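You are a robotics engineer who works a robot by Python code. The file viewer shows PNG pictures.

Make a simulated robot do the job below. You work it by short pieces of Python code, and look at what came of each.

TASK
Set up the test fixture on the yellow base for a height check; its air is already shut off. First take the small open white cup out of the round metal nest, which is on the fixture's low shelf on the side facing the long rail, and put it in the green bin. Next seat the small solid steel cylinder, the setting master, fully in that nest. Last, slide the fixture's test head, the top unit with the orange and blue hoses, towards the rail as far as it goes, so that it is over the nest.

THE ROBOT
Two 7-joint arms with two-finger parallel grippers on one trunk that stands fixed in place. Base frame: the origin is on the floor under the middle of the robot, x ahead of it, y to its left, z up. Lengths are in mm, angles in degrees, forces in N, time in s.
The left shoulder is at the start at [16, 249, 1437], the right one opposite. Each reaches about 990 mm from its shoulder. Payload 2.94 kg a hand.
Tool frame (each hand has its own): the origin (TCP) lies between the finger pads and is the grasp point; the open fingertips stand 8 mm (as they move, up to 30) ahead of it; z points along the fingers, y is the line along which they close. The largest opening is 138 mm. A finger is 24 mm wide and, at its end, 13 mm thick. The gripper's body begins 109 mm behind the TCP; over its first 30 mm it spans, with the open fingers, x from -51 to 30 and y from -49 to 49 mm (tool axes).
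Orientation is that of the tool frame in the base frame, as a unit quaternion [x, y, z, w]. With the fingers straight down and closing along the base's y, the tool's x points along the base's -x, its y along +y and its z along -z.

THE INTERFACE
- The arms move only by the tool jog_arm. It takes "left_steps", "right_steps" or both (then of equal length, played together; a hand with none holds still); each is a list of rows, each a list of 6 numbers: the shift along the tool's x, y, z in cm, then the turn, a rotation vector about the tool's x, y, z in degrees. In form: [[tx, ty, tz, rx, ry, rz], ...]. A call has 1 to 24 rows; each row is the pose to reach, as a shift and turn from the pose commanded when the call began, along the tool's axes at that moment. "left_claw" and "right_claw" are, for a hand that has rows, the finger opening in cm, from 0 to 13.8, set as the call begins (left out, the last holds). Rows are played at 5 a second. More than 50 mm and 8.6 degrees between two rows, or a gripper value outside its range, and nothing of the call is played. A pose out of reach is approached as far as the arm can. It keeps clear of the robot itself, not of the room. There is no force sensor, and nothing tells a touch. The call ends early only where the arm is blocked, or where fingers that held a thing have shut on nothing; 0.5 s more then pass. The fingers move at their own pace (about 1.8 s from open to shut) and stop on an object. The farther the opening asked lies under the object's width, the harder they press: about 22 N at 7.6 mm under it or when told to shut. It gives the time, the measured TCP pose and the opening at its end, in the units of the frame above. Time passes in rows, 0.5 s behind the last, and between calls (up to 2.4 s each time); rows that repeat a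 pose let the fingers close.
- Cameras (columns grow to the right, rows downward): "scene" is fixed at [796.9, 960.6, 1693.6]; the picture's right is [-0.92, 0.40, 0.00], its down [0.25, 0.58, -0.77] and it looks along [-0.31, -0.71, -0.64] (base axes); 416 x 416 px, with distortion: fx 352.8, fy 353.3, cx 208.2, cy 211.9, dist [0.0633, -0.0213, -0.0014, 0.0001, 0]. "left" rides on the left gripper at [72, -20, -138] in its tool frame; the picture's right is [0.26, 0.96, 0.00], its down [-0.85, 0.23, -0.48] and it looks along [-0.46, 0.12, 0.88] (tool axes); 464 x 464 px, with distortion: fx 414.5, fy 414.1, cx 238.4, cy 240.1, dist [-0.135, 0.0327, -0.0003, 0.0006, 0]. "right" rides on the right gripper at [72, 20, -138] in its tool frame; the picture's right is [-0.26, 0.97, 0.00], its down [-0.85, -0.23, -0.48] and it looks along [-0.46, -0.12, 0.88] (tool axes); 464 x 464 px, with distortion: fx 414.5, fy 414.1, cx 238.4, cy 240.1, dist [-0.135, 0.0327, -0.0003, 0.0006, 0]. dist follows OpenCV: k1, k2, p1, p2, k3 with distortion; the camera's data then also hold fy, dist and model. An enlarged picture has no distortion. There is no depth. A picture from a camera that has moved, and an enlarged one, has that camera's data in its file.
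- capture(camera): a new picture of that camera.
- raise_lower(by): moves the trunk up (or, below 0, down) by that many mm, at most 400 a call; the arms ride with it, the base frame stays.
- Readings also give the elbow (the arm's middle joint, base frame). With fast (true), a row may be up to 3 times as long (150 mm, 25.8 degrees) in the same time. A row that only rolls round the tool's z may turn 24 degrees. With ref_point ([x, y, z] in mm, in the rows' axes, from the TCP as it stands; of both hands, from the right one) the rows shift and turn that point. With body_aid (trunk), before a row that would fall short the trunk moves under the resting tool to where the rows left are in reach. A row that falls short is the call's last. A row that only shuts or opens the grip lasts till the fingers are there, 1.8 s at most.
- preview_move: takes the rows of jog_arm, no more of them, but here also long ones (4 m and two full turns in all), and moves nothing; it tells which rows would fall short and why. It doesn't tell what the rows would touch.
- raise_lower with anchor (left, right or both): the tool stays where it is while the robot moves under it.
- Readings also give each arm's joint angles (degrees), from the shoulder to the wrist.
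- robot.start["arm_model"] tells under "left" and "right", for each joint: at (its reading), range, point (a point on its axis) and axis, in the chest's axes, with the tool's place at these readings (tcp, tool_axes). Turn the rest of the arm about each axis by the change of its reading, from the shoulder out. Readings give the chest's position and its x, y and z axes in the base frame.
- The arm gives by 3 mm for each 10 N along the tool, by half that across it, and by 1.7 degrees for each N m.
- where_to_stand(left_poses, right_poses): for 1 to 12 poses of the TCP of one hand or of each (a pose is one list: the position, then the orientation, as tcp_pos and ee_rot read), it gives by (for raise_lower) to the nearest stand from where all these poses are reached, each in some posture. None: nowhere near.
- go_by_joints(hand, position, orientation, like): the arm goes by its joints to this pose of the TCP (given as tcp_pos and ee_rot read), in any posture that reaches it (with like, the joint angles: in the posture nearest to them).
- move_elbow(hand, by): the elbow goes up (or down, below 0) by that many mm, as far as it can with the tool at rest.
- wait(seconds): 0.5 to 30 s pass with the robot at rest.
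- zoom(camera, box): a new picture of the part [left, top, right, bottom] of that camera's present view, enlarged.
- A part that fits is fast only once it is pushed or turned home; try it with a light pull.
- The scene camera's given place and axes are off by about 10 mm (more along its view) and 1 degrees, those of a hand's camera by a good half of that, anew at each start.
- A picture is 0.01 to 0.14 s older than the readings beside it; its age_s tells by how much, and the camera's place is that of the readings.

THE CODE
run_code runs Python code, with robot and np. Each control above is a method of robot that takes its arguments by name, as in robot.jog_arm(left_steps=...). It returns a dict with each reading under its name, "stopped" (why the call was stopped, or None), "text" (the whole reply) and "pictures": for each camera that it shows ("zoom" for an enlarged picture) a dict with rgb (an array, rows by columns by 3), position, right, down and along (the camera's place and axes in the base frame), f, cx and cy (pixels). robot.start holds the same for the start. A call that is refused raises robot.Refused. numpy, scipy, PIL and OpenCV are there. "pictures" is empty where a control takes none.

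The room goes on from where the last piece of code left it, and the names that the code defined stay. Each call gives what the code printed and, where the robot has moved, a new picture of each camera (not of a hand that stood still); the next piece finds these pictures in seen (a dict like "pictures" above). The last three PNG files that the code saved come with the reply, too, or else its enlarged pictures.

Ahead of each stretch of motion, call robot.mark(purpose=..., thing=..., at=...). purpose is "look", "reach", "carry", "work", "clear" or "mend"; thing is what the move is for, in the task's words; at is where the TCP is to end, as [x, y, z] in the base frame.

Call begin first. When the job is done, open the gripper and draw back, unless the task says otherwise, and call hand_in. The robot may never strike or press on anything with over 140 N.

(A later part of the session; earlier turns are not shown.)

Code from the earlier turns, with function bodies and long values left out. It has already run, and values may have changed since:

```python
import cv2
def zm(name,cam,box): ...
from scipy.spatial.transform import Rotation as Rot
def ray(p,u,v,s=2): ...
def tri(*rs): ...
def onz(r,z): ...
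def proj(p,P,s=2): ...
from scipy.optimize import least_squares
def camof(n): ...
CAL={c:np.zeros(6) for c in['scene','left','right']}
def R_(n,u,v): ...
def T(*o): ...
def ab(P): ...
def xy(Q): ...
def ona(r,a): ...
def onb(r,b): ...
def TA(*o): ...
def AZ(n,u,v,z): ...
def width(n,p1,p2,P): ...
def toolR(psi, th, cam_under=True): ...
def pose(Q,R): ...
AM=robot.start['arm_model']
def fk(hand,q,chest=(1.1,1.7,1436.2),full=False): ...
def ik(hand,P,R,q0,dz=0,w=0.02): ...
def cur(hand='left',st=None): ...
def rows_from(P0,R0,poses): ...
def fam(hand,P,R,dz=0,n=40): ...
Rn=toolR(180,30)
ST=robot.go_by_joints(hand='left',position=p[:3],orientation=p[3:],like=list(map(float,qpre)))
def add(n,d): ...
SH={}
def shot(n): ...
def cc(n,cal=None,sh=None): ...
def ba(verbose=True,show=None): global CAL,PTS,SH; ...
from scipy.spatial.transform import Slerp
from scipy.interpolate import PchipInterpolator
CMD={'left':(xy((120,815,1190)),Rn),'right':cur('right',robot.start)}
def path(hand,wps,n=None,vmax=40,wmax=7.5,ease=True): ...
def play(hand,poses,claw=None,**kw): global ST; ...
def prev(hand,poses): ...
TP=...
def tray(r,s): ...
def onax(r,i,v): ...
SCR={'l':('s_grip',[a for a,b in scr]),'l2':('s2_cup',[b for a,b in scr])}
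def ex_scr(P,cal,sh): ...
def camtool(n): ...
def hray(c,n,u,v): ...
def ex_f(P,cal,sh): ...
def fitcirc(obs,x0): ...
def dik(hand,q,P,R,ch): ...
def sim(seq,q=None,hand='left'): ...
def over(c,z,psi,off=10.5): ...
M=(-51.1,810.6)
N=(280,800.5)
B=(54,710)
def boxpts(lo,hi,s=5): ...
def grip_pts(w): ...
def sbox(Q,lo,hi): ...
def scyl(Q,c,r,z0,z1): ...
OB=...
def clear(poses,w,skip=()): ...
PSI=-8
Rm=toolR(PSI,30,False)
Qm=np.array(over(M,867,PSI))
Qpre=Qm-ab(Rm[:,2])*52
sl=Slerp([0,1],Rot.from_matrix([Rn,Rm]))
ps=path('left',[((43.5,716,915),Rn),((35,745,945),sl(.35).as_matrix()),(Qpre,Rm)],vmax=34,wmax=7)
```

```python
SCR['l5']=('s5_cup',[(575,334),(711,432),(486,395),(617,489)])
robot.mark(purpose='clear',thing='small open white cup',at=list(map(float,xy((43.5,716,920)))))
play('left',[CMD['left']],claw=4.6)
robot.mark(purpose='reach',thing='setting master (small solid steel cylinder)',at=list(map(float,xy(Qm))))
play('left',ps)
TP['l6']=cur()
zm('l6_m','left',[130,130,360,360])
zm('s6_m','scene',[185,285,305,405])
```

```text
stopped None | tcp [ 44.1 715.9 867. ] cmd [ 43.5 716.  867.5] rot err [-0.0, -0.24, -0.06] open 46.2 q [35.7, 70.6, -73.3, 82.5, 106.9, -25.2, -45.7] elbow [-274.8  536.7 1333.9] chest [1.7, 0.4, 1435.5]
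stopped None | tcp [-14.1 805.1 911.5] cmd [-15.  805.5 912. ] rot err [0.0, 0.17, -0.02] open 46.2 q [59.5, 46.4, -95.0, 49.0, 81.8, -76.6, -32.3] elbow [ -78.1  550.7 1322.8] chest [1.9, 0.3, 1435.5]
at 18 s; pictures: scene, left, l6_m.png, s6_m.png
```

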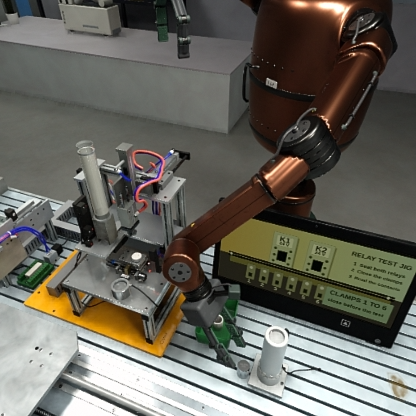

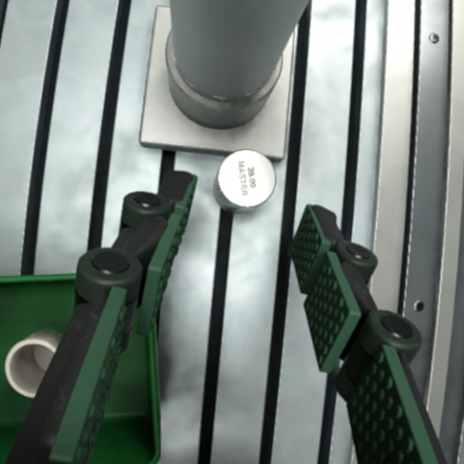

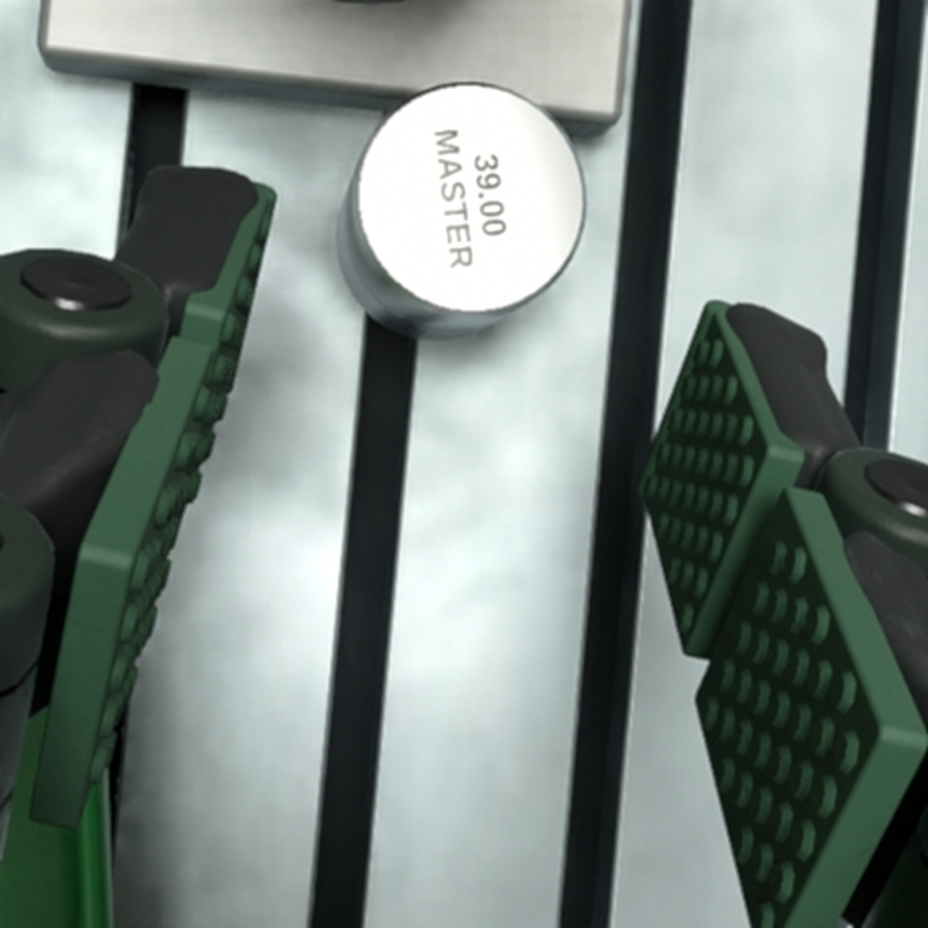

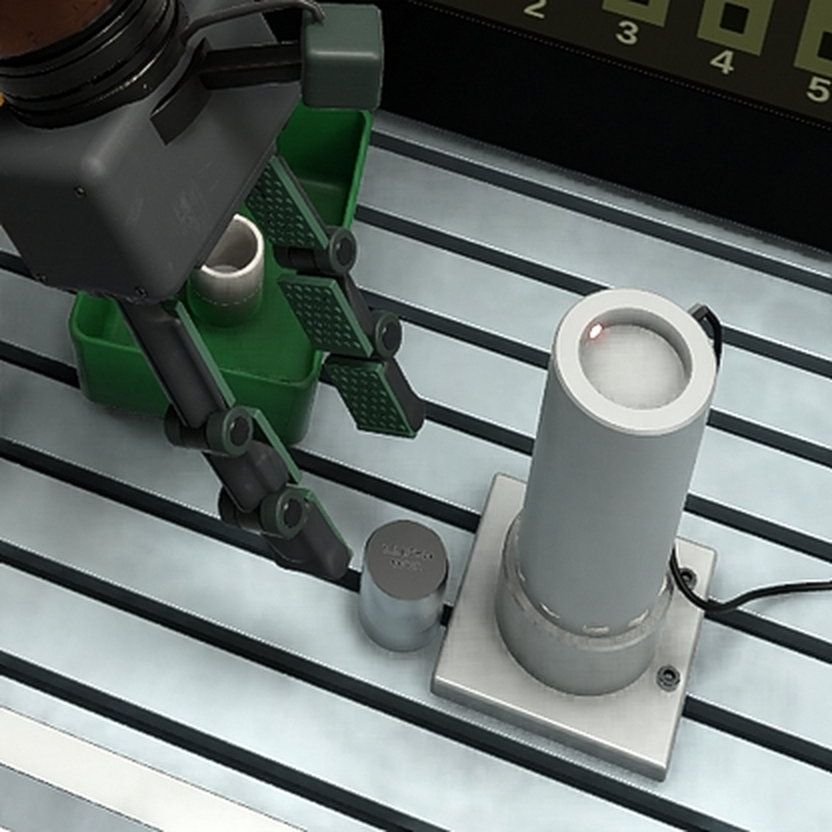

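```python
print('before',AZ('l6_m',470.5,198,857.7),AZ('l6_m',41,50,829))
add('l6_m',{'master top':(470.5,198),'plate c1':(41,50)})
ba(show=['cup top','master top','shelf screw','tower top','plate c1'])
print(ex_scr(PTS,CAL,SH))
print('d',np.linalg.norm(AZ('l6_m',355,198,PTS['master top'][2])-AZ('l6_m',586,198,PTS['master top'][2])))
print(ab(camtool('l6_m')[0]),ab(cur()[0]),ab(CMD['left'][0]))
```

```text
before [-50.3 810.3 857.7] [-69.4 751.5 829. ]
scene [11.75, 2.71, -4.01, -0.08, 0.01, -0.03] [1.6, 1.86, 1.0, 0.12, 0.12, 0.07]
left [-1.12, -3.2, 4.76, 0.14, -0.53, -0.05] [0.47, 0.78, 0.85, 0.1, 0.12, 0.09]
right [-3.47, 3.19, -2.74, -0.08, -0.05, 0.25] [2.49, 1.59, 1.88, 0.13, 0.19, 0.16]
l [0.41, -0.19, -0.07, -0.01, 0.07, -0.0]
l1 [-0.01, 0.02, 0.13, 0.02, -0.09, -0.01]
l2 [-0.31, 0.36, 0.01, -0.03, -0.02, -0.01]
l3 [0.19, 0.01, 0.0, -0.0, 0.04, -0.0]
l4 [-0.04, -0.27, -0.11, 0.05, -0.01, 0.0]
l6 [0.17, 0.02, 0.07, -0.01, 0.03, -0.0]
r [-0.05, 0.05, -0.02, -0.01, -0.0, 0.01]
cup top [ 280.7  800.1 1023.6] [0.5, 0.4, 0.2, 0.2] [0.7 0.6 1. ]
shelf screw [200.3 819.3 966.5] [0.1, 0.2, 0.2, 0.2] [0.7 0.6 1. ]
master top [-50.9 810.7 856.6] [0.1, 0.1, 0.1] [0.8 0.6 1.1]
tower top [-111.2  792.7  993.4] [0.1, 0.1] [0.8 0.5 1.1]
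plate c1 [-69.9 751.9 827.9] [0.0, 0.1, 0.1] [0.9 0.6 1.1]
[-0.9  0.3  0.6 -0.5 -0.1 -0.   0.6 -0.5]
d 29.713623505397837
[-14.1 805.4 911.3] [-14.1 805.1 911.5] [-15.  805.5 912. ]
at 18 s; pictures: none, as the robot has not moved
```

```python
M=(-50.5,810.4)
Qm=np.array(over(M,865.5,PSI))+[-0.4,0.1,0]
play('left',path('left',[(Qm,Rm)],n=6))
play('left',[CMD['left']],claw=1.8)
TP['l7']=cur()
zm('l7_m','left',[130,130,360,360])
zm('s7_m','scene',[185,285,305,405])
```

```text
stopped None | tcp [-40.4 807.6 866.8] cmd [-40.5 809.  865.5] rot err [0.04, 0.07, -0.03] open 46.2 q [54.9, 41.2, -94.2, 37.7, 81.7, -72.3, -37.7] elbow [ -68.   535.6 1284.8] chest [1.9, 0.3, 1435.5]
stopped None | tcp [-40.4 808.  866.3] cmd [-40.5 809.  865.5] rot err [0.04, 0.07, -0.03] open 30.2 q [54.9, 40.9, -94.2, 37.0, 81.8, -72.2, -38.1] elbow [ -67.6  531.9 1283.8] chest [1.9, 0.2, 1435.5]
at 21 s; pictures: scene, left, l7_m.png, s7_m.png
```

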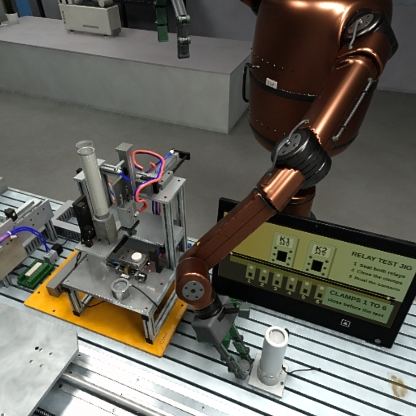

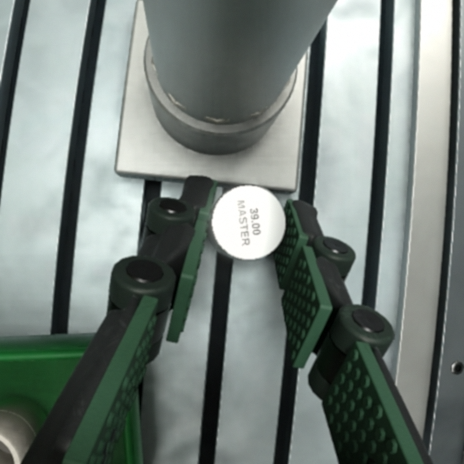

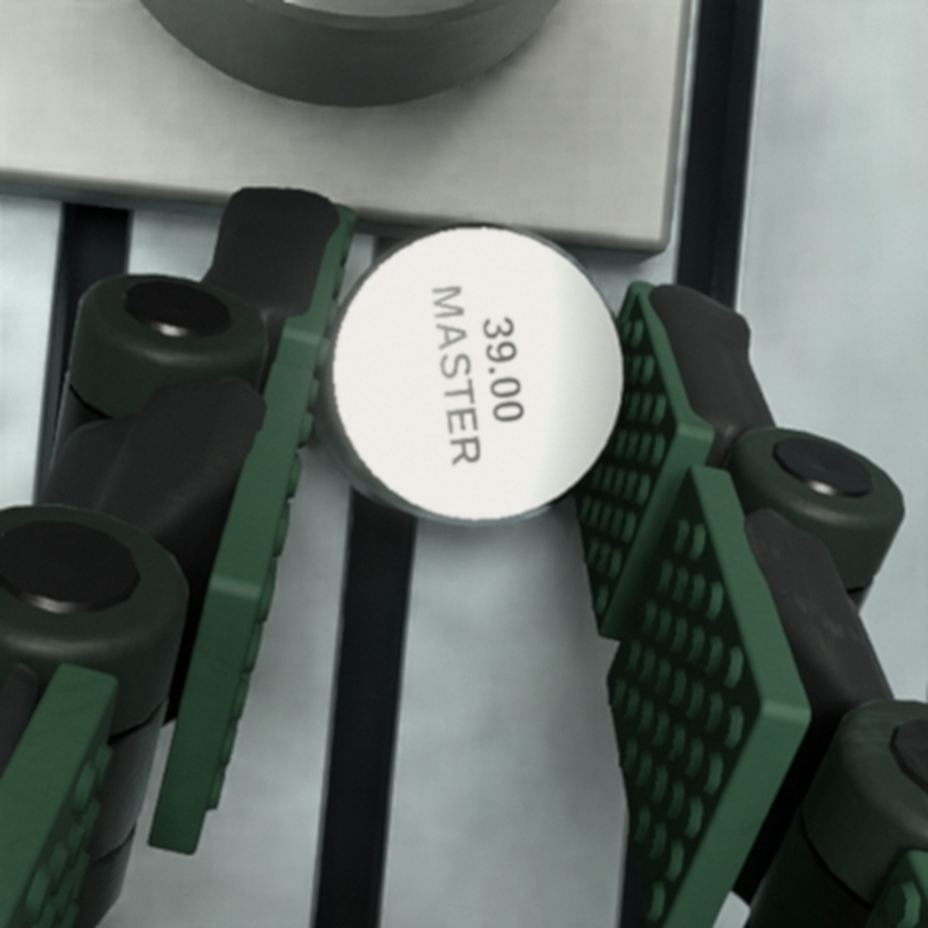

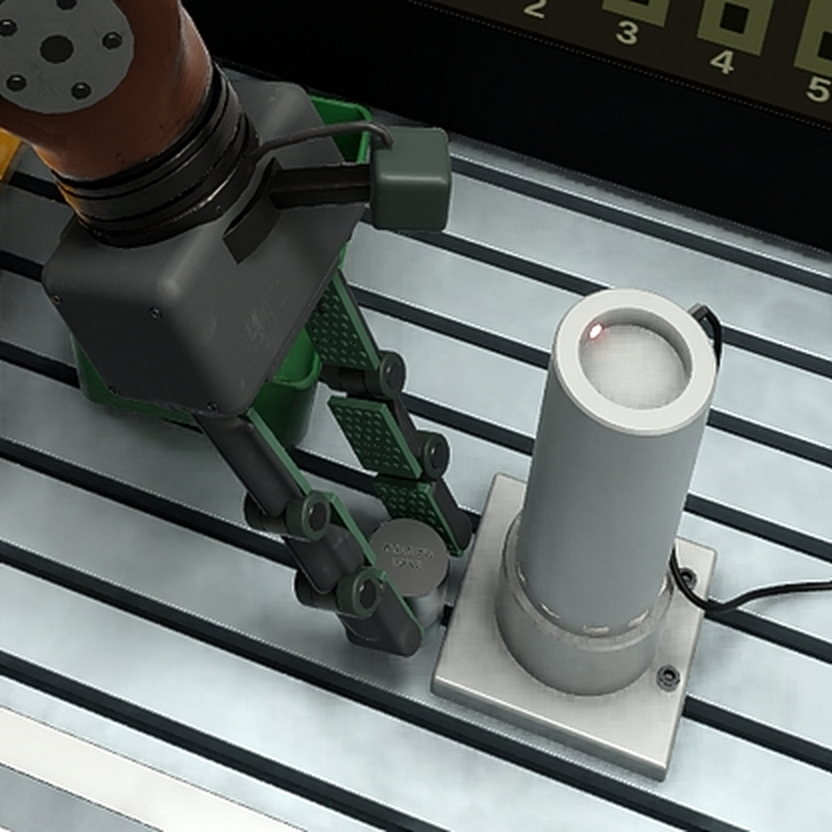

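```python
Rn2=toolR(180,30,False)
psA=path('left',[((-36,808.5,900),Rm),((-15,800,975),toolR(12,29,False))],vmax=28,wmax=7)
save=CMD['left']; CMD['left']=psA[-1]
n=24; v=np.ones(n); v[0]=v[-1]=.3; v[1]=v[-2]=.7; t=np.cumsum(v)/v.sum()
Qs=PchipInterpolator([0,.3,.6,.85,1.0001],[(-15,800,975),(45,785,1040),(140,790,1078),(235,799,1076),(269.7,800.5,1060)])(t)
psB=[(xy(q),toolR(12+168*s,29+s-13*np.sin(np.pi*s),False)) for q,s in zip(Qs,t)]
CMD['left']=save
clear(psA+psB,30)
al=psA+psB
print(max(np.degrees(Rot.from_matrix(a[1].T@b[1]).magnitude()) for a,b in zip(al,al[1:])))
q=np.array(ST['left_joint angles'])
for P,R in al:
    q,e=dik('left',q,P,R,np.array(ST['chest position'])); print(q,round(e,1))
prev('left',al[1::2]+[al[-1]])
```

```text
[-39.7 809.  873.3] [(13, 'finger', 'tower'), (21, 'finger', 'plate'), (24, 'finger', 'bin')]
[-37.6 808.7 889.8] [(19, 'finger', 'tower'), (30, 'finger', 'bin'), (36, 'finger', 'plate')]
[-33.9 808.1 911.2] [(24, 'finger', 'tower'), (38, 'finger', 'bin'), (44, 'finger', 'rail')]
[-29.  806.4 932.2] [(31, 'finger', 'tower'), (45, 'finger', 'bin'), (47, 'finger', 'rail')]
[-23.  803.7 952.9] [(39, 'finger', 'tower'), (55, 'finger', 'rail'), (57, 'finger', 'bin')]
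[-17.7 801.3 968. ] [(43, 'finger', 'tower'), (65, 'finger', 'rail'), (68, 'finger', 'bin')]
[-15. 800. 975.] [(45, 'finger', 'tower'), (70, 'finger', 'rail'), (74, 'finger', 'bin')]
[-13.  798.9 978.5] [(46, 'finger', 'tower'), (73, 'finger', 'rail'), (77, 'finger', 'bin')]
[ -8.1 796.3 986.7] [(48, 'finger', 'tower'), (80, 'finger', 'rail'), (85, 'finger', 'bin')]
[ -0.3 793.  997.8] [(53, 'finger', 'tower'), (90, 'finger', 'rail'), (96, 'finger', 'bin')]
[   8.4  790.1 1008.3] [(59, 'finger', 'tower'), (100, 'finger', 'rail'), (106, 'finger', 'bin')]
[  17.8  787.8 1018.1] [(68, 'finger', 'tower'), (110, 'finger', 'rail'), (116, 'finger', 'bin')]
[  27.8  786.1 1027.2] [(78, 'finger', 'tower'), (119, 'finger', 'rail'), (125, 'finger', 'bin')]
[  38.4  785.2 1035.5] [(91, 'finger', 'tower'), (123, 'body', 'frame'), (123, 'finger', 'shelf')]
[  49.6  785.  1043. ] [(104, 'finger', 'tower'), (115, 'body', 'frame'), (116, 'finger', 'shelf')]
[  62.   785.3 1050.7] [(105, 'cam', 'frame'), (109, 'body', 'frame'), (109, 'finger', 'shelf')]
[  75.6  785.9 1058.5] [(85, 'cam', 'frame'), (100, 'finger', 'shelf'), (101, 'finger', 'frame')]
[  90.2  786.7 1065.7] [(66, 'cam', 'frame'), (93, 'finger', 'frame'), (94, 'finger', 'shelf')]
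[ 105.4  787.7 1071.7] [(53, 'cam', 'frame'), (88, 'finger', 'shelf'), (89, 'finger', 'frame')]
[ 121.1  788.7 1076. ] [(51, 'cam', 'frame'), (68, 'cam', 'head'), (84, 'finger', 'shelf')]
[ 136.8  789.8 1077.9] [(47, 'cam', 'head'), (52, 'cam', 'frame'), (78, 'finger', 'head')]
[ 153.4  791.1 1078. ] [(30, 'cam', 'head'), (53, 'cam', 'frame'), (69, 'finger', 'head')]
[ 171.6  792.8 1077.8] [(26, 'cam', 'head'), (61, 'cam', 'frame'), (65, 'finger', 'head')]
[ 190.5  794.9 1077.5] [(20, 'cam', 'head'), (58, 'finger', 'head'), (62, 'finger', 'frame')]
[ 208.7  796.8 1077. ] [(24, 'cam', 'head'), (43, 'finger', 'head'), (62, 'finger', 'frame')]
[ 225.2  798.3 1076.5] [(28, 'finger', 'head'), (33, 'cam', 'head'), (56, 'body', 'head')]
[ 238.8  799.2 1075.6] [(17, 'finger', 'head'), (41, 'body', 'head'), (41, 'cam', 'head')]
[ 250.5  799.8 1072.2] [(17, 'finger', 'head'), (28, 'body', 'head'), (48, 'cam', 'head')]
[ 260.9  800.3 1066.5] [(16, 'body', 'head'), (18, 'finger', 'head'), (37, 'finger', 'mid')]
[ 267.2  800.5 1062. ] [(8, 'body', 'head'), (19, 'finger', 'head'), (29, 'finger', 'mid')]
[ 269.7  800.5 1060. ] [(7, 'body', 'head'), (18, 'finger', 'head'), (27, 'finger', 'mid')]
7.85879600621994
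[ 55.5  42.8 -94.3  40.4  81.5 -72.8 -36.7] 0.0
[ 56.8  46.  -94.3  46.2  81.  -74.2 -34.3] 0.0
[ 58.4  47.9 -93.5  48.7  82.1 -76.9 -31.8] 0.0
[ 59.9  48.4 -92.2  48.   84.5 -80.4 -29.1] 0.0
[ 61.5  48.8 -91.   47.2  86.9 -83.7 -26. ] 0.0
[ 62.6  49.  -90.1  46.6  88.6 -86.1 -23.5] 0.0
[ 63.1  49.1 -89.6  46.3  89.4 -87.2 -22.3] 0.0
[ 63.3  49.2 -89.1  45.7  90.3 -87.7 -21. ] 0.0
[ 63.8  49.5 -87.7  44.8  92.2 -88.8 -17.6] 0.0
[ 64.5  50.3 -85.9  44.2  94.9 -89.9 -12. ] 0.0
[ 65.   51.3 -84.3  44.4  97.3 -90.6  -5.6] 0.0
[ 65.5  52.5 -82.9  45.2  99.5 -90.7   1.3] 0.0
[ 66.   53.7 -81.7  46.2 101.5 -90.5   8.6] 0.0
[ 66.5  54.7 -80.7  47.2 103.3 -89.9  16.1] 0.0
[ 66.9  55.5 -79.9  48.  104.9 -89.1  23.6] 0.0
[ 67.5  56.  -79.3  48.5 106.3 -88.3  31.3] 0.0
[ 68.2  56.2 -78.8  48.6 107.6 -87.5  38.9] 0.0
[ 68.9  56.  -78.4  48.3 108.8 -86.7  46.4] 0.0
[ 69.6  55.5 -78.1  47.7 110.  -85.9  53.9] 0.0
[ 70.2  54.8 -77.8  46.6 111.  -84.9  61.1] 0.0
[ 70.7  53.9 -77.5  45.4 112.1 -83.6  68.2] 0.0
[ 70.9  52.8 -77.2  43.9 113.2 -82.1  75.1] 0.0
[ 71.2  51.4 -76.8  42.  114.2 -80.4  81.8] 0.0
[ 71.5  50.2 -76.5  40.6 115.2 -78.3  88.7] 0.0
[ 71.5  49.7 -76.4  40.6 116.2 -75.3  96.1] 0.0
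[ 71.3  50.2 -76.6  42.8 117.1 -71.3 104.2] 0.0
[ 70.9  51.8 -77.4  47.  117.6 -66.1 113.2] 0.0
[ 70.4  53.6 -78.6  52.  117.5 -59.8 122.5] 0.0
[ 69.9  55.3 -80.6  57.2 116.5 -52.6 132.4] 0.0
[ 69.8  56.4 -82.6  61.  115.1 -47.2 140. ] 0.0
[ 69.9  56.9 -83.7  62.7 114.2 -44.8 143.6] 0.0
left hand would fall short: row 15 (row 15: the arm is stretched; short by 19.0 mm and 332.0 degrees; another posture of the arm reaches the last pose; with body_aid the robot looks for a place from which the rows are in reach)
at 21 s; pictures: scene
```

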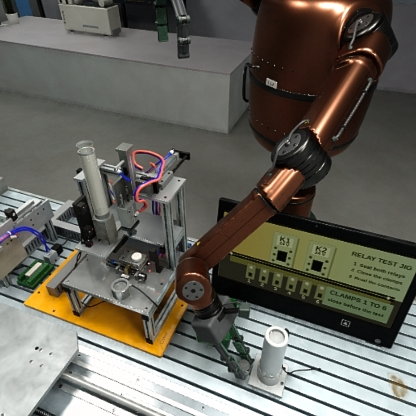

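```python
robot.mark(purpose='carry',thing='setting master (small solid steel cylinder)',at=list(map(float,xy((269.7,800.5,1037)))))
Qs=PchipInterpolator([0,.3,.6,.85,1.0001],[(-15,800,975),(40,785,1040),(122,795,1076),(222,805,1074),(269.9,800.5,1056)])(t)
psB=[(xy(q),toolR(12+168*s,29+s-13*np.sin(np.pi*s),False)) for q,s in zip(Qs,t)]
play('left',psA)
pv=robot.preview_move(left_steps=rows_from(*CMD['left'],psB))['text']; print(pv)
if 'every row' in pv and ST['stopped'] is None and ST['left_gripper_width']>27:
    play('left',psB)
    TP['l8']=cur()
    zm('l8_m','left',[130,100,360,330])
    zm('s8_m','scene',[90,240,160,310])
```

```text
stopped None | tcp [-14.6 799.8 974.1] cmd [-15. 800. 975.] rot err [0.15, -0.08, -0.01] open 30.2 q [63.4, 49.2, -90.5, 46.6, 90.0, -86.7, -22.0] elbow [ -81.   562.1 1357.3] chest [1.9, 0.5, 1435.4]
every row is in reach
stopped None | tcp [ 270.1  800.9 1055.6] cmd [ 269.9  800.5 1056. ] rot err [-0.21, 0.04, -0.22] open 30.2 q [72.3, 56.5, -88.9, 62.0, 118.9, -42.9, 141.7] elbow [-100.   574.9 1423.5] chest [1.8, 0.6, 1435.6]
at 28 s; pictures: scene, left, l8_m.png, s8_m.png
```

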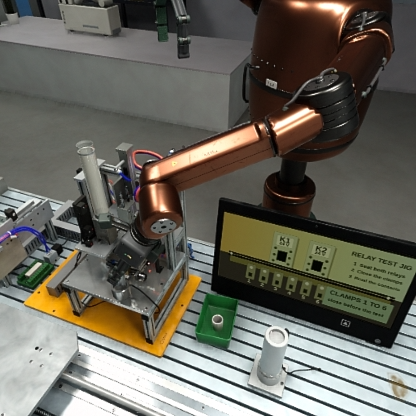

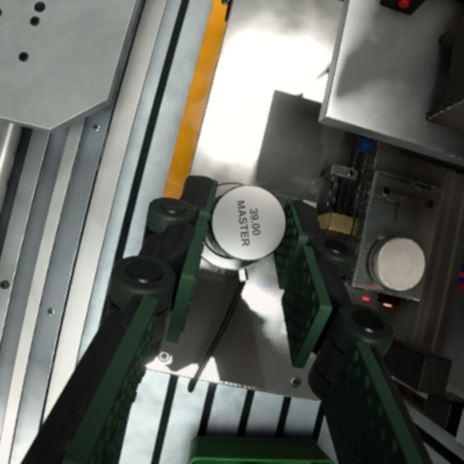

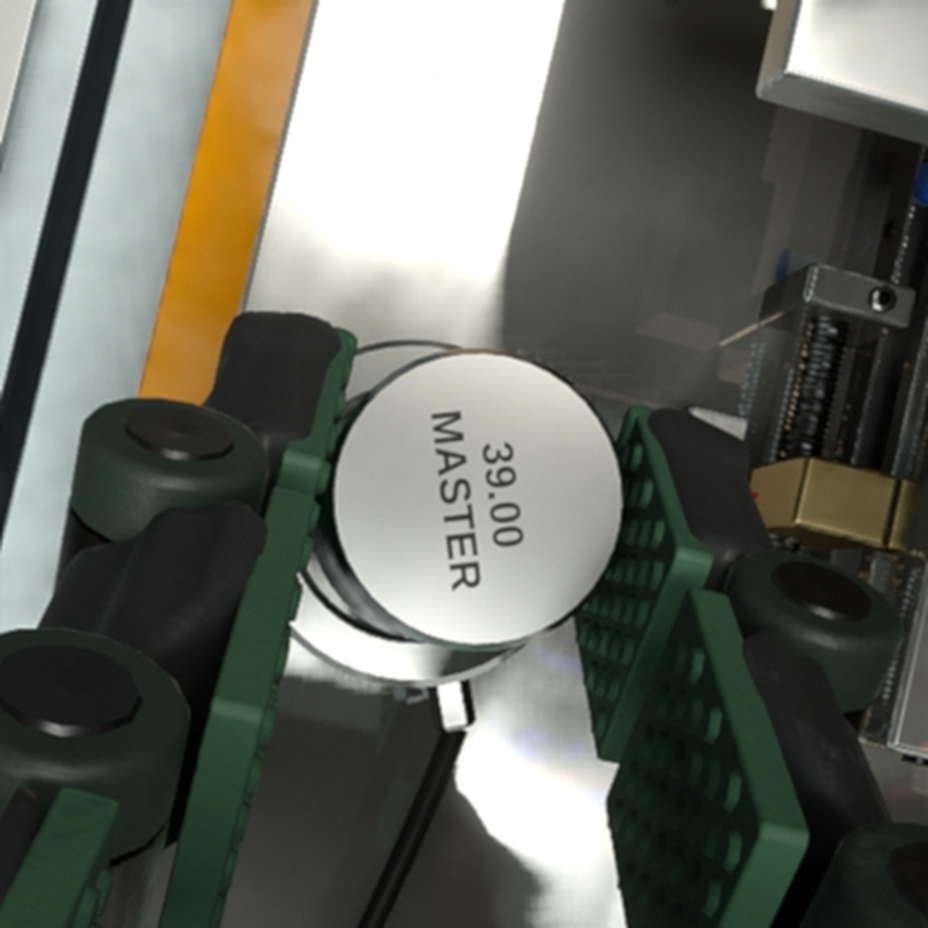

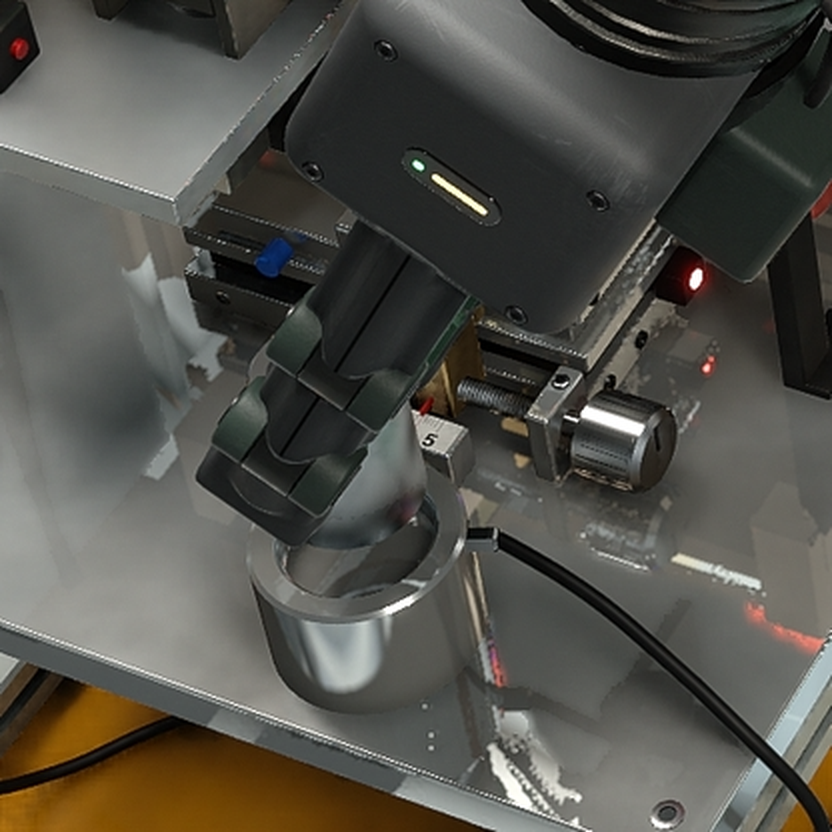

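```python
def fc(n,uv,z,r=None):
    Pp=np.array([AZ(n,u,v,z)[:2] for u,v in uv])
    f=lambda x:np.linalg.norm(Pp-x[:2],axis=1)-(r or x[2])
    s=least_squares(f,[280,800,16]); return np.round(s.x,2).tolist(),round(float(np.abs(s.fun).max()),2)
print('top',AZ('l8_m',478,497,1045.9), 'at grasp',AZ('l7_m',478.5,373,856.6))
print('nest outer hand',fc('l8_m',[(410,340),(360,348),(460,345),(290,637),(340,672),(410,687),(480,677),(520,654)],996.2))
print('nest outer scene',fc('s8_m',[(246,548),(262,588),(300,613),(350,621),(410,606),(450,574),(467,530)],996.2))
print('master bottom scene',fc('s8_m',[(320,547),(350,547),(385,538),(412,519),(426,494)],1007.4,15.1))
def circ(im,n,c,z,r,col):
    a=np.linspace(0,2*np.pi,48); Q=np.stack([c[0]+r*np.cos(a),c[1]+r*np.sin(a),z+0*a],1)
    for u,v in proj(cc(n),xy(Q)): cv2.circle(im,(int(round(u)),int(round(v))),1,col,-1)
zm('l8_z','left',[185,170,300,285])
for n in('l8_z','s8_m'):
    im=cv2.imread(n+'.png')
    circ(im,n,(280.4,800.5),996.2,22.4,(0,0,255));circ(im,n,(280.4,800.5),997,17,(0,255,255));circ(im,n,(280.4,800.5),1007.2,15.1,(0,255,0));circ(im,n,(280.4,800.5),1045.9,14.7,(255,0,0))
    cv2.imwrite('ov_'+n+'.png',im)
```

```text
top [ 281.3  799.5 1045.9] at grasp [-51.9 809.5 856.6]
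nest outer hand ([281.71, 800.26, 22.77], 0.24)
nest outer scene ([280.27, 799.61, 22.72], 0.6)
master bottom scene ([280.9, 797.58, 16.0], 0.27)
at 28 s; pictures: l8_z.png, ov_l8_z.png, ov_s8_m.png
```

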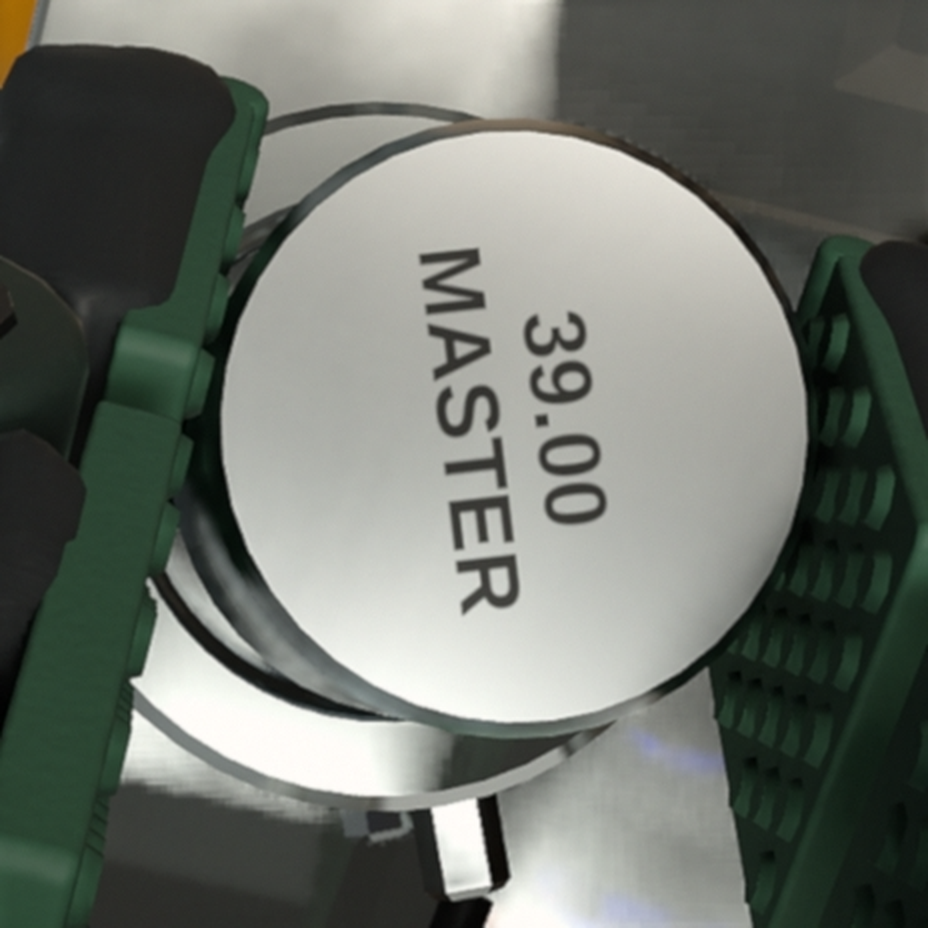

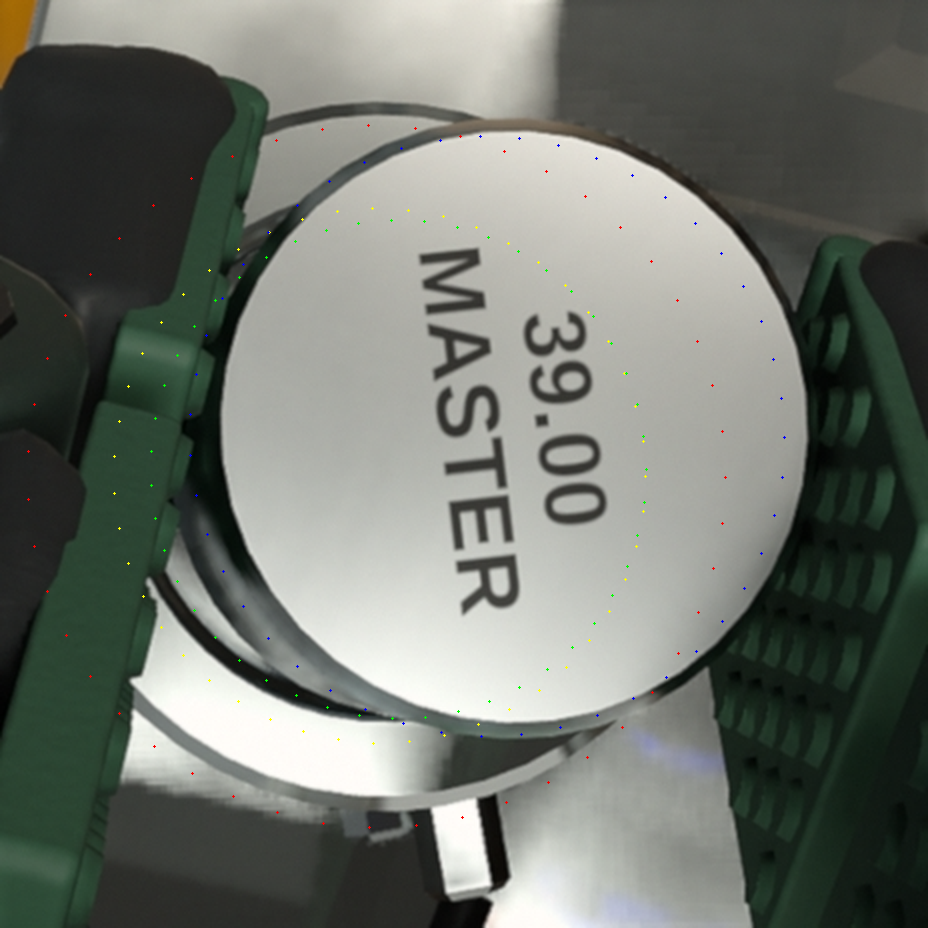

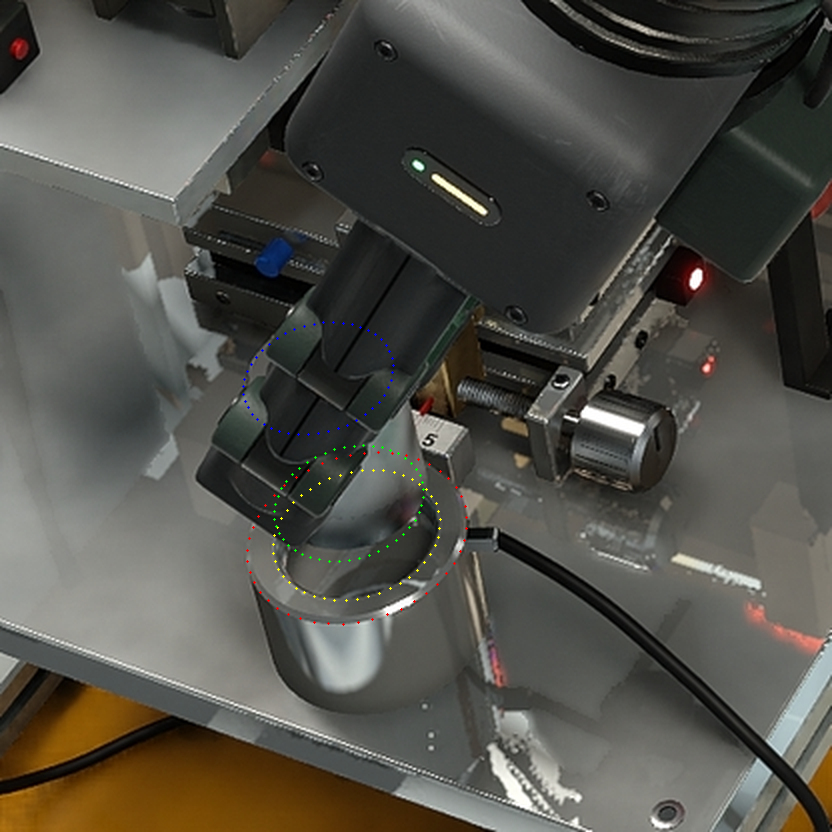

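```python
print('top face',fc('l8_z',[(221,420),(515,131),(808,430),(515,722),(305,220),(720,220),(310,637),(725,632)],1045.9))
print('top outer',fc('l8_z',[(515,118),(515,738),(290,215),(730,208),(735,640),(400,717)],1045.2))
print('bottom',fc('l8_z',[(176,510),(198,578),(235,635),(275,672)],1008.5,15.4))
print('bore chamfer top',fc('l8_z',[(150,588),(200,652),(270,699),(350,720),(243,228),(290,207)],997))
print('bore',fc('l8_z',[(162,572),(207,633),(270,682),(243,247),(270,231)],996))
print('outer',fc('l8_z',[(268,122),(375,101),(470,114),(135,705),(240,782),(390,811),(560,762)],996))
for u,v in[(176,510),(198,578),(235,635),(275,672)]: p=AZ('l8_z',u,v,1008.5); print(p,np.linalg.norm(p[:2]-[281.7,800.3]))
```

```text
top face ([281.17, 799.3, 14.5], 0.07)
top outer ([281.18, 799.24, 15.28], 0.11)
bottom ([280.81, 798.97, 16.0], 0.01)
bore chamfer top ([281.54, 800.85, 16.87], 0.04)
bore ([281.77, 800.16, 16.28], 0.05)
outer ([281.76, 800.36, 22.65], 0.14)
[ 274.8  813.1 1008.5] 14.59321807567011
[ 271.1  810.9 1008.5] 14.99605322005556
[ 268.3  808.  1008.5] 15.436915217039676
[ 266.7  805.2 1008.5] 15.754717161991886
at 28 s; pictures: none, as the robot has not moved
```

```python
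play('left',path('left',[((270.5,801.5,1047.5),Rn2)],n=2))
zm('l9_z','left',[185,170,300,285])
zm('s9_m','scene',[90,240,160,310])
```

```text
stopped None | tcp [ 271.   801.2 1046.5] cmd [ 270.5  801.5 1047.5] rot err [-0.25, 0.14, -0.23] open 30.2 q [71.4, 55.4, -88.1, 60.0, 119.1, -43.2, 140.4] elbow [ -90.6  573.  1415.9] chest [1.9, 0.6, 1435.6]
at 29 s; pictures: scene, left, l9_z.png, s9_m.png
```

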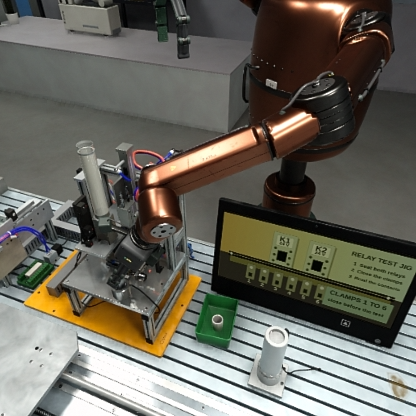

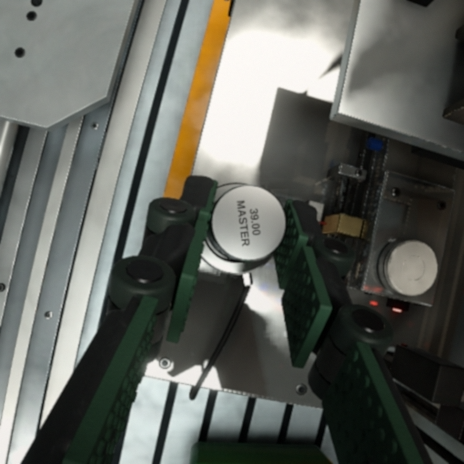

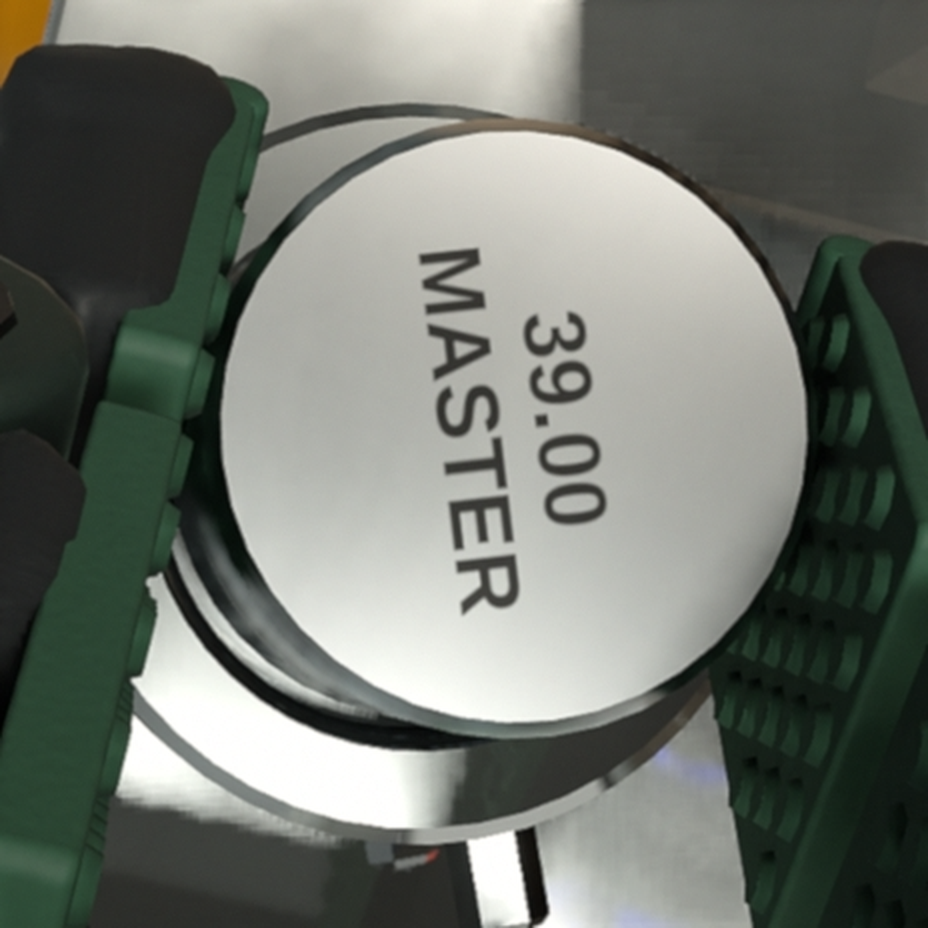

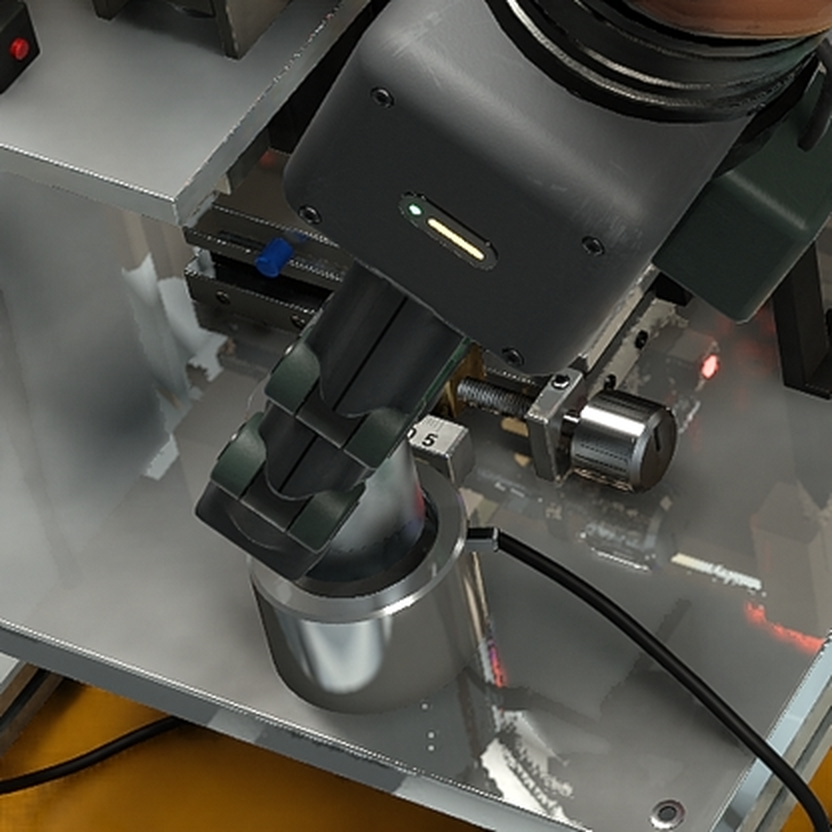

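```python
print(ab(camtool('l8_z')[0]),ab(camtool('l9_z')[0]))
zt=ab(camtool('l9_z')[0])[2]-9.7
print('top face',fc('l9_z',[(221,420),(515,131),(808,430),(515,722),(305,220),(720,220),(310,637),(725,632)],zt))
print('outer',fc('l9_z',[(265,137),(400,102),(500,113),(135,716),(250,810),(425,844),(600,797),(690,722)],996))
print('bore top',fc('l9_z',[(163,577),(220,662),(300,722),(410,750),(480,743),(235,267)],997))
print('master bottom scene',fc('s9_m',[(320,579),(350,580),(385,572),(412,552),(427,520)],1000,15.1))
```

```text
[ 269.9  799.6 1056.2] [ 271.4  802.  1047.8]
top face ([282.68, 801.72, 14.45], 0.08)
outer ([282.11, 801.26, 22.84], 0.17)
bore top ([282.14, 801.28, 16.9], 0.07)
master bottom scene ([280.52, 800.16, 16.0], 0.27)
at 29 s; pictures: none, as the robot has not moved
```

```python
play('left',path('left',[((270.2,801.3,1035),Rn2)],n=5))
zm('l10_z','left',[185,170,300,285])
zm('s10_m','scene',[90,240,160,310])
print(ab(camtool('l10_z')[0]))
```

```text
stopped None | tcp [ 270.6  801.6 1037.2] cmd [ 270.2  801.3 1035. ] rot err [0.04, 0.02, -0.16] open 30.2 q [70.4, 54.5, -87.7, 58.9, 118.9, -42.6, 139.7] elbow [ -88.4  571.1 1408.4] chest [1.9, 1.6, 1436.4]
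[ 270.2  800.2 1036.7]
at 30 s; pictures: scene, left, l10_z.png, s10_m.png
```

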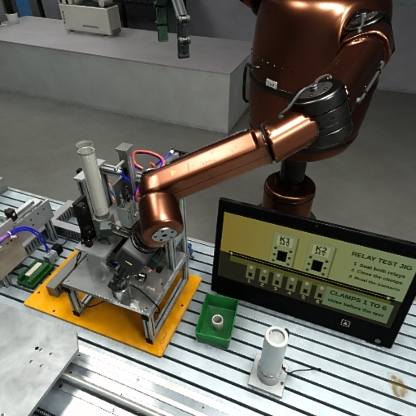

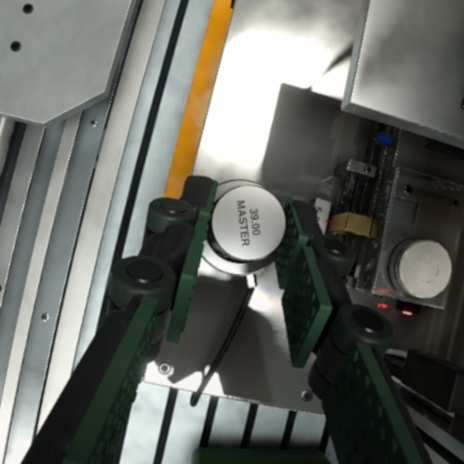

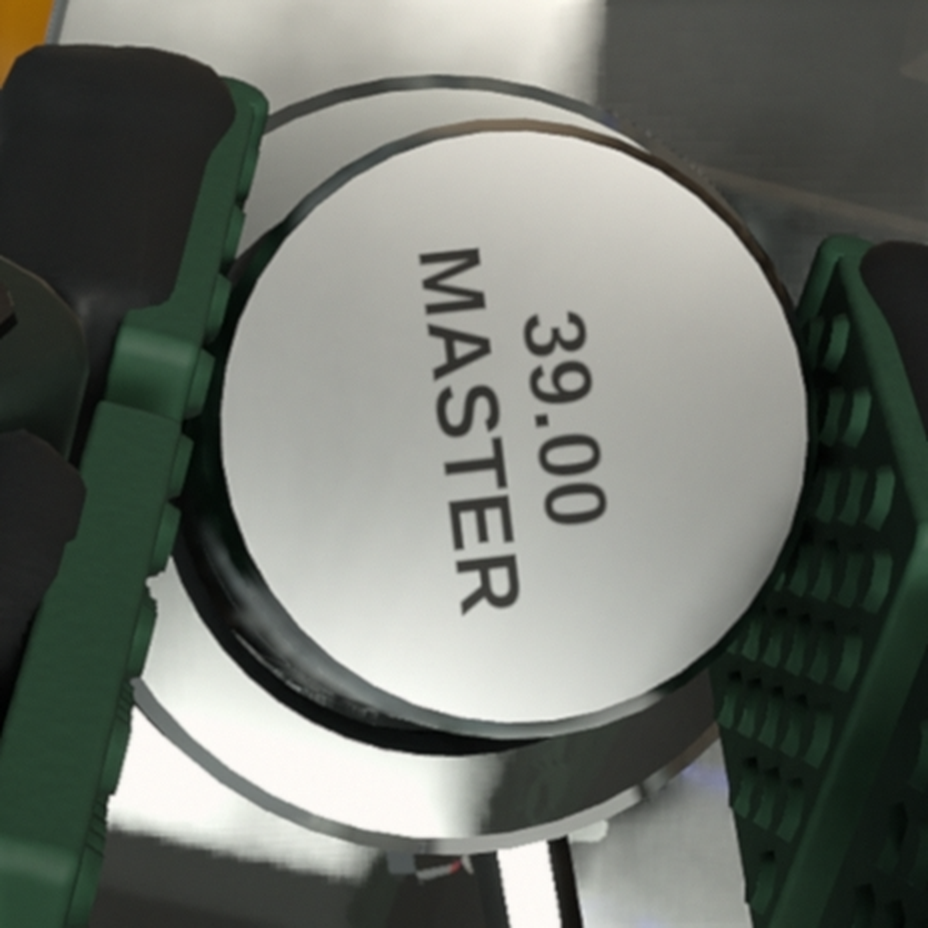

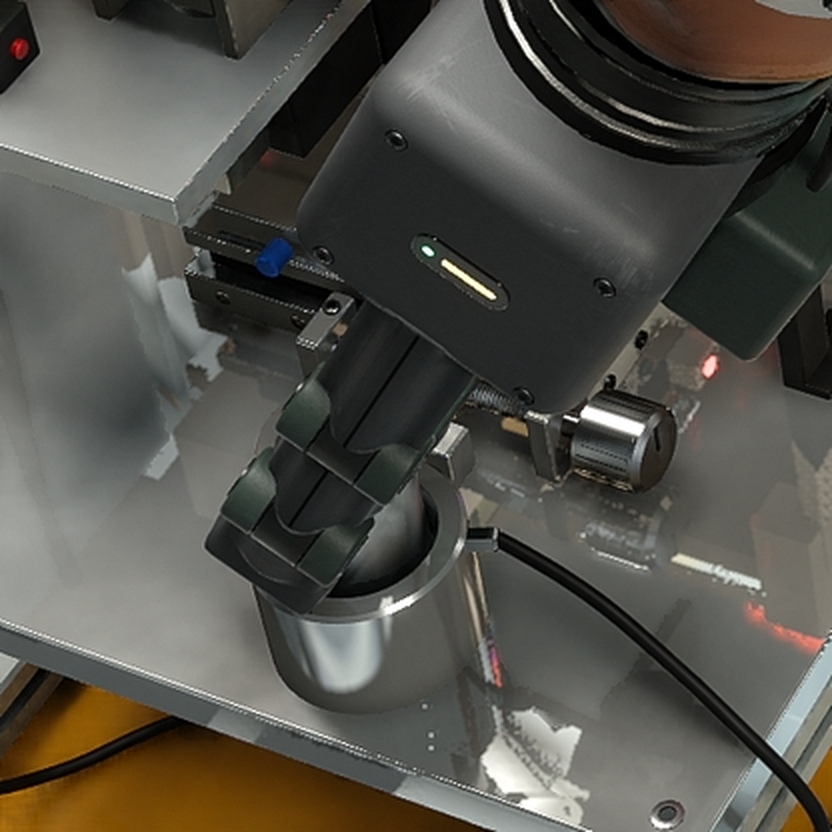

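```python
for z in (1314,1318,1322):
    print(z,[AZ('s_head',u,v,z)[:2] for u,v in[(162,148),(247,168),(303,117),(221,99)]])
print('fit',ona(R_('s_head',222,248),281),ona(R_('s_head',160,305),281))
print('disc',TA(('s_low',385,492),('l1_head',363,75)),'probe',TA(('s_low',366,528),('l1_head',421,97)))
print('guide rear',AZ('s_head',616,380,1206.6),'end plate',TA(('s_head',751,178),('r_bin',270,557)),'rods',ab(PTS['rod1']),ab(PTS['rod2']))
OB['head']=lambda Q:np.minimum.reduce([sbox(Q,(266,685,1095),(302,740,1240)),sbox(Q,(236,660,1150),(270,722,1275)),sbox(Q,(255,665,1240),(295,740,1292)),sbox(Q,(266,665,1240),(296,702,1322))])
Rh=toolR(180,14,False)
psH=path('left',[((252,803,1075),Rn2),((235,806,1200),toolR(180,27,False)),((245,790,1325),toolR(180,21,False)),((262,740,1372),toolR(180,16,False)),((268,685,1375),Rh)],vmax=38)
clear(psH,56)
q=np.array(ST['left_joint angles'])
for P,R in psH+[(xy((277,684,1333)),Rh),(xy((277,770,1333)),Rh)]:
    q,e=dik('left',q,P,R,np.array(ST['chest position'])); print(q,round(e,1))
prev('left',psH+[(xy((277,684,1333)),Rh),(xy((277,770,1333)),Rh)])
```

```text
1314 [array([304.6, 689. ]), array([277.4, 689.8]), array([277.9, 660. ]), array([304.5, 659.5])]
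1318 [array([300. , 694.9]), array([273.1, 695.7]), array([273.7, 666.2]), array([300. , 665.7])]
1322 [array([295.5, 700.7]), array([268.9, 701.5]), array([269.4, 672.3]), array([295.4, 671.8])]
fit [ 281.   701.9 1295.1] [ 281.   732.  1294.9]
disc (array([ 281.6,  715.4, 1099.5]), [0.4, 0.4]) probe (array([ 276.2,  731.6, 1104.4]), [0.1, 0.1])
guide rear [ 217.1  603.7 1206.6] end plate (array([ 217.5,  499.1, 1221.4]), [0.2, 0.2]) rods [ 281.3  730.4 1233.9] [ 280.8  707.3 1233.9]
[ 264.3  801.8 1045.8] [(16, 'finger', 'head'), (31, 'body', 'head'), (38, 'finger', 'mid')]
[ 253.5  802.8 1069.5] [(15, 'finger', 'head'), (34, 'body', 'head'), (41, 'finger', 'mid')]
[ 246.   803.9 1102.7] [(14, 'finger', 'head'), (38, 'body', 'head'), (52, 'finger', 'mid')]
[ 240.   805.  1137.1] [(17, 'finger', 'head'), (41, 'body', 'head'), (60, 'finger', 'frame')]
[ 236.1  805.8 1171.9] [(20, 'finger', 'head'), (44, 'body', 'head'), (61, 'finger', 'frame')]
[ 235.   805.9 1206.5] [(21, 'finger', 'head'), (54, 'body', 'head'), (61, 'finger', 'frame')]
[ 236.4  804.1 1242.6] [(14, 'finger', 'head'), (63, 'finger', 'frame'), (77, 'body', 'head')]
[ 239.2  799.8 1278.8] [(10, 'finger', 'head'), (73, 'finger', 'tube'), (74, 'finger', 'frame')]
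[ 243.   793.5 1311.8] [(12, 'finger', 'head'), (68, 'finger', 'tube'), (91, 'finger', 'frame')]
[ 248.7  782.1 1340.7] [(17, 'finger', 'head'), (61, 'finger', 'tube'), (110, 'finger', 'frame')]
[ 258.4  755.  1366.4] [(18, 'finger', 'head'), (51, 'finger', 'tube'), (127, 'finger', 'frame')]
[ 264.4  724.6 1373.5] [(19, 'finger', 'head'), (51, 'finger', 'tube'), (132, 'finger', 'frame')]
[ 267.2  698.3 1374.8] [(20, 'finger', 'head'), (44, 'finger', 'tube'), (134, 'finger', 'frame')]
[ 268.  685. 1375.] [(22, 'finger', 'head'), (44, 'finger', 'tube'), (134, 'finger', 'frame')]
[ 70.9  56.2 -88.2  61.2 118.8 -42.4 140.7] 0.0
[ 72.6  59.5 -88.8  65.1 118.7 -43.  142.2] 0.0
[ 75.5  62.6 -89.6  68.4 118.3 -45.1 144.3] 0.0
[ 78.5  65.  -90.   70.6 118.1 -48.  146.1] 0.0
[ 81.6  66.8 -90.2  71.8 118.  -51.4 147.5] 0.0
[ 84.8  67.7 -90.1  72.1 118.  -55.2 148.8] 0.0
[ 88.4  67.9 -90.2  71.6 117.8 -59.8 150.5] 0.0
[ 92.   67.6 -90.2  70.7 117.6 -64.5 152.1] 0.0
[ 95.3  66.9 -90.2  69.7 117.4 -68.9 153.6] 0.0
[ 98.6  65.8 -90.5  69.1 117.1 -73.  155.8] 0.0
[102.2  65.3 -91.1  71.9 116.6 -76.3 160.4] 0.0
[104.5  65.7 -92.   77.3 116.1 -77.  165.6] 0.0
[105.9  66.6 -92.5  82.6 115.7 -76.6 170. ] 0.0
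[106.7  67.  -92.9  85.2 115.6 -76.3 172. ] 0.6
[104.7  65.9 -95.6  86.8 114.4 -71.3 172. ] 5.0
[100.6  58.4 -93.5  63.  116.7 -77.  157.2] 0.0
every row is in reach
at 30 s; pictures: scene
```

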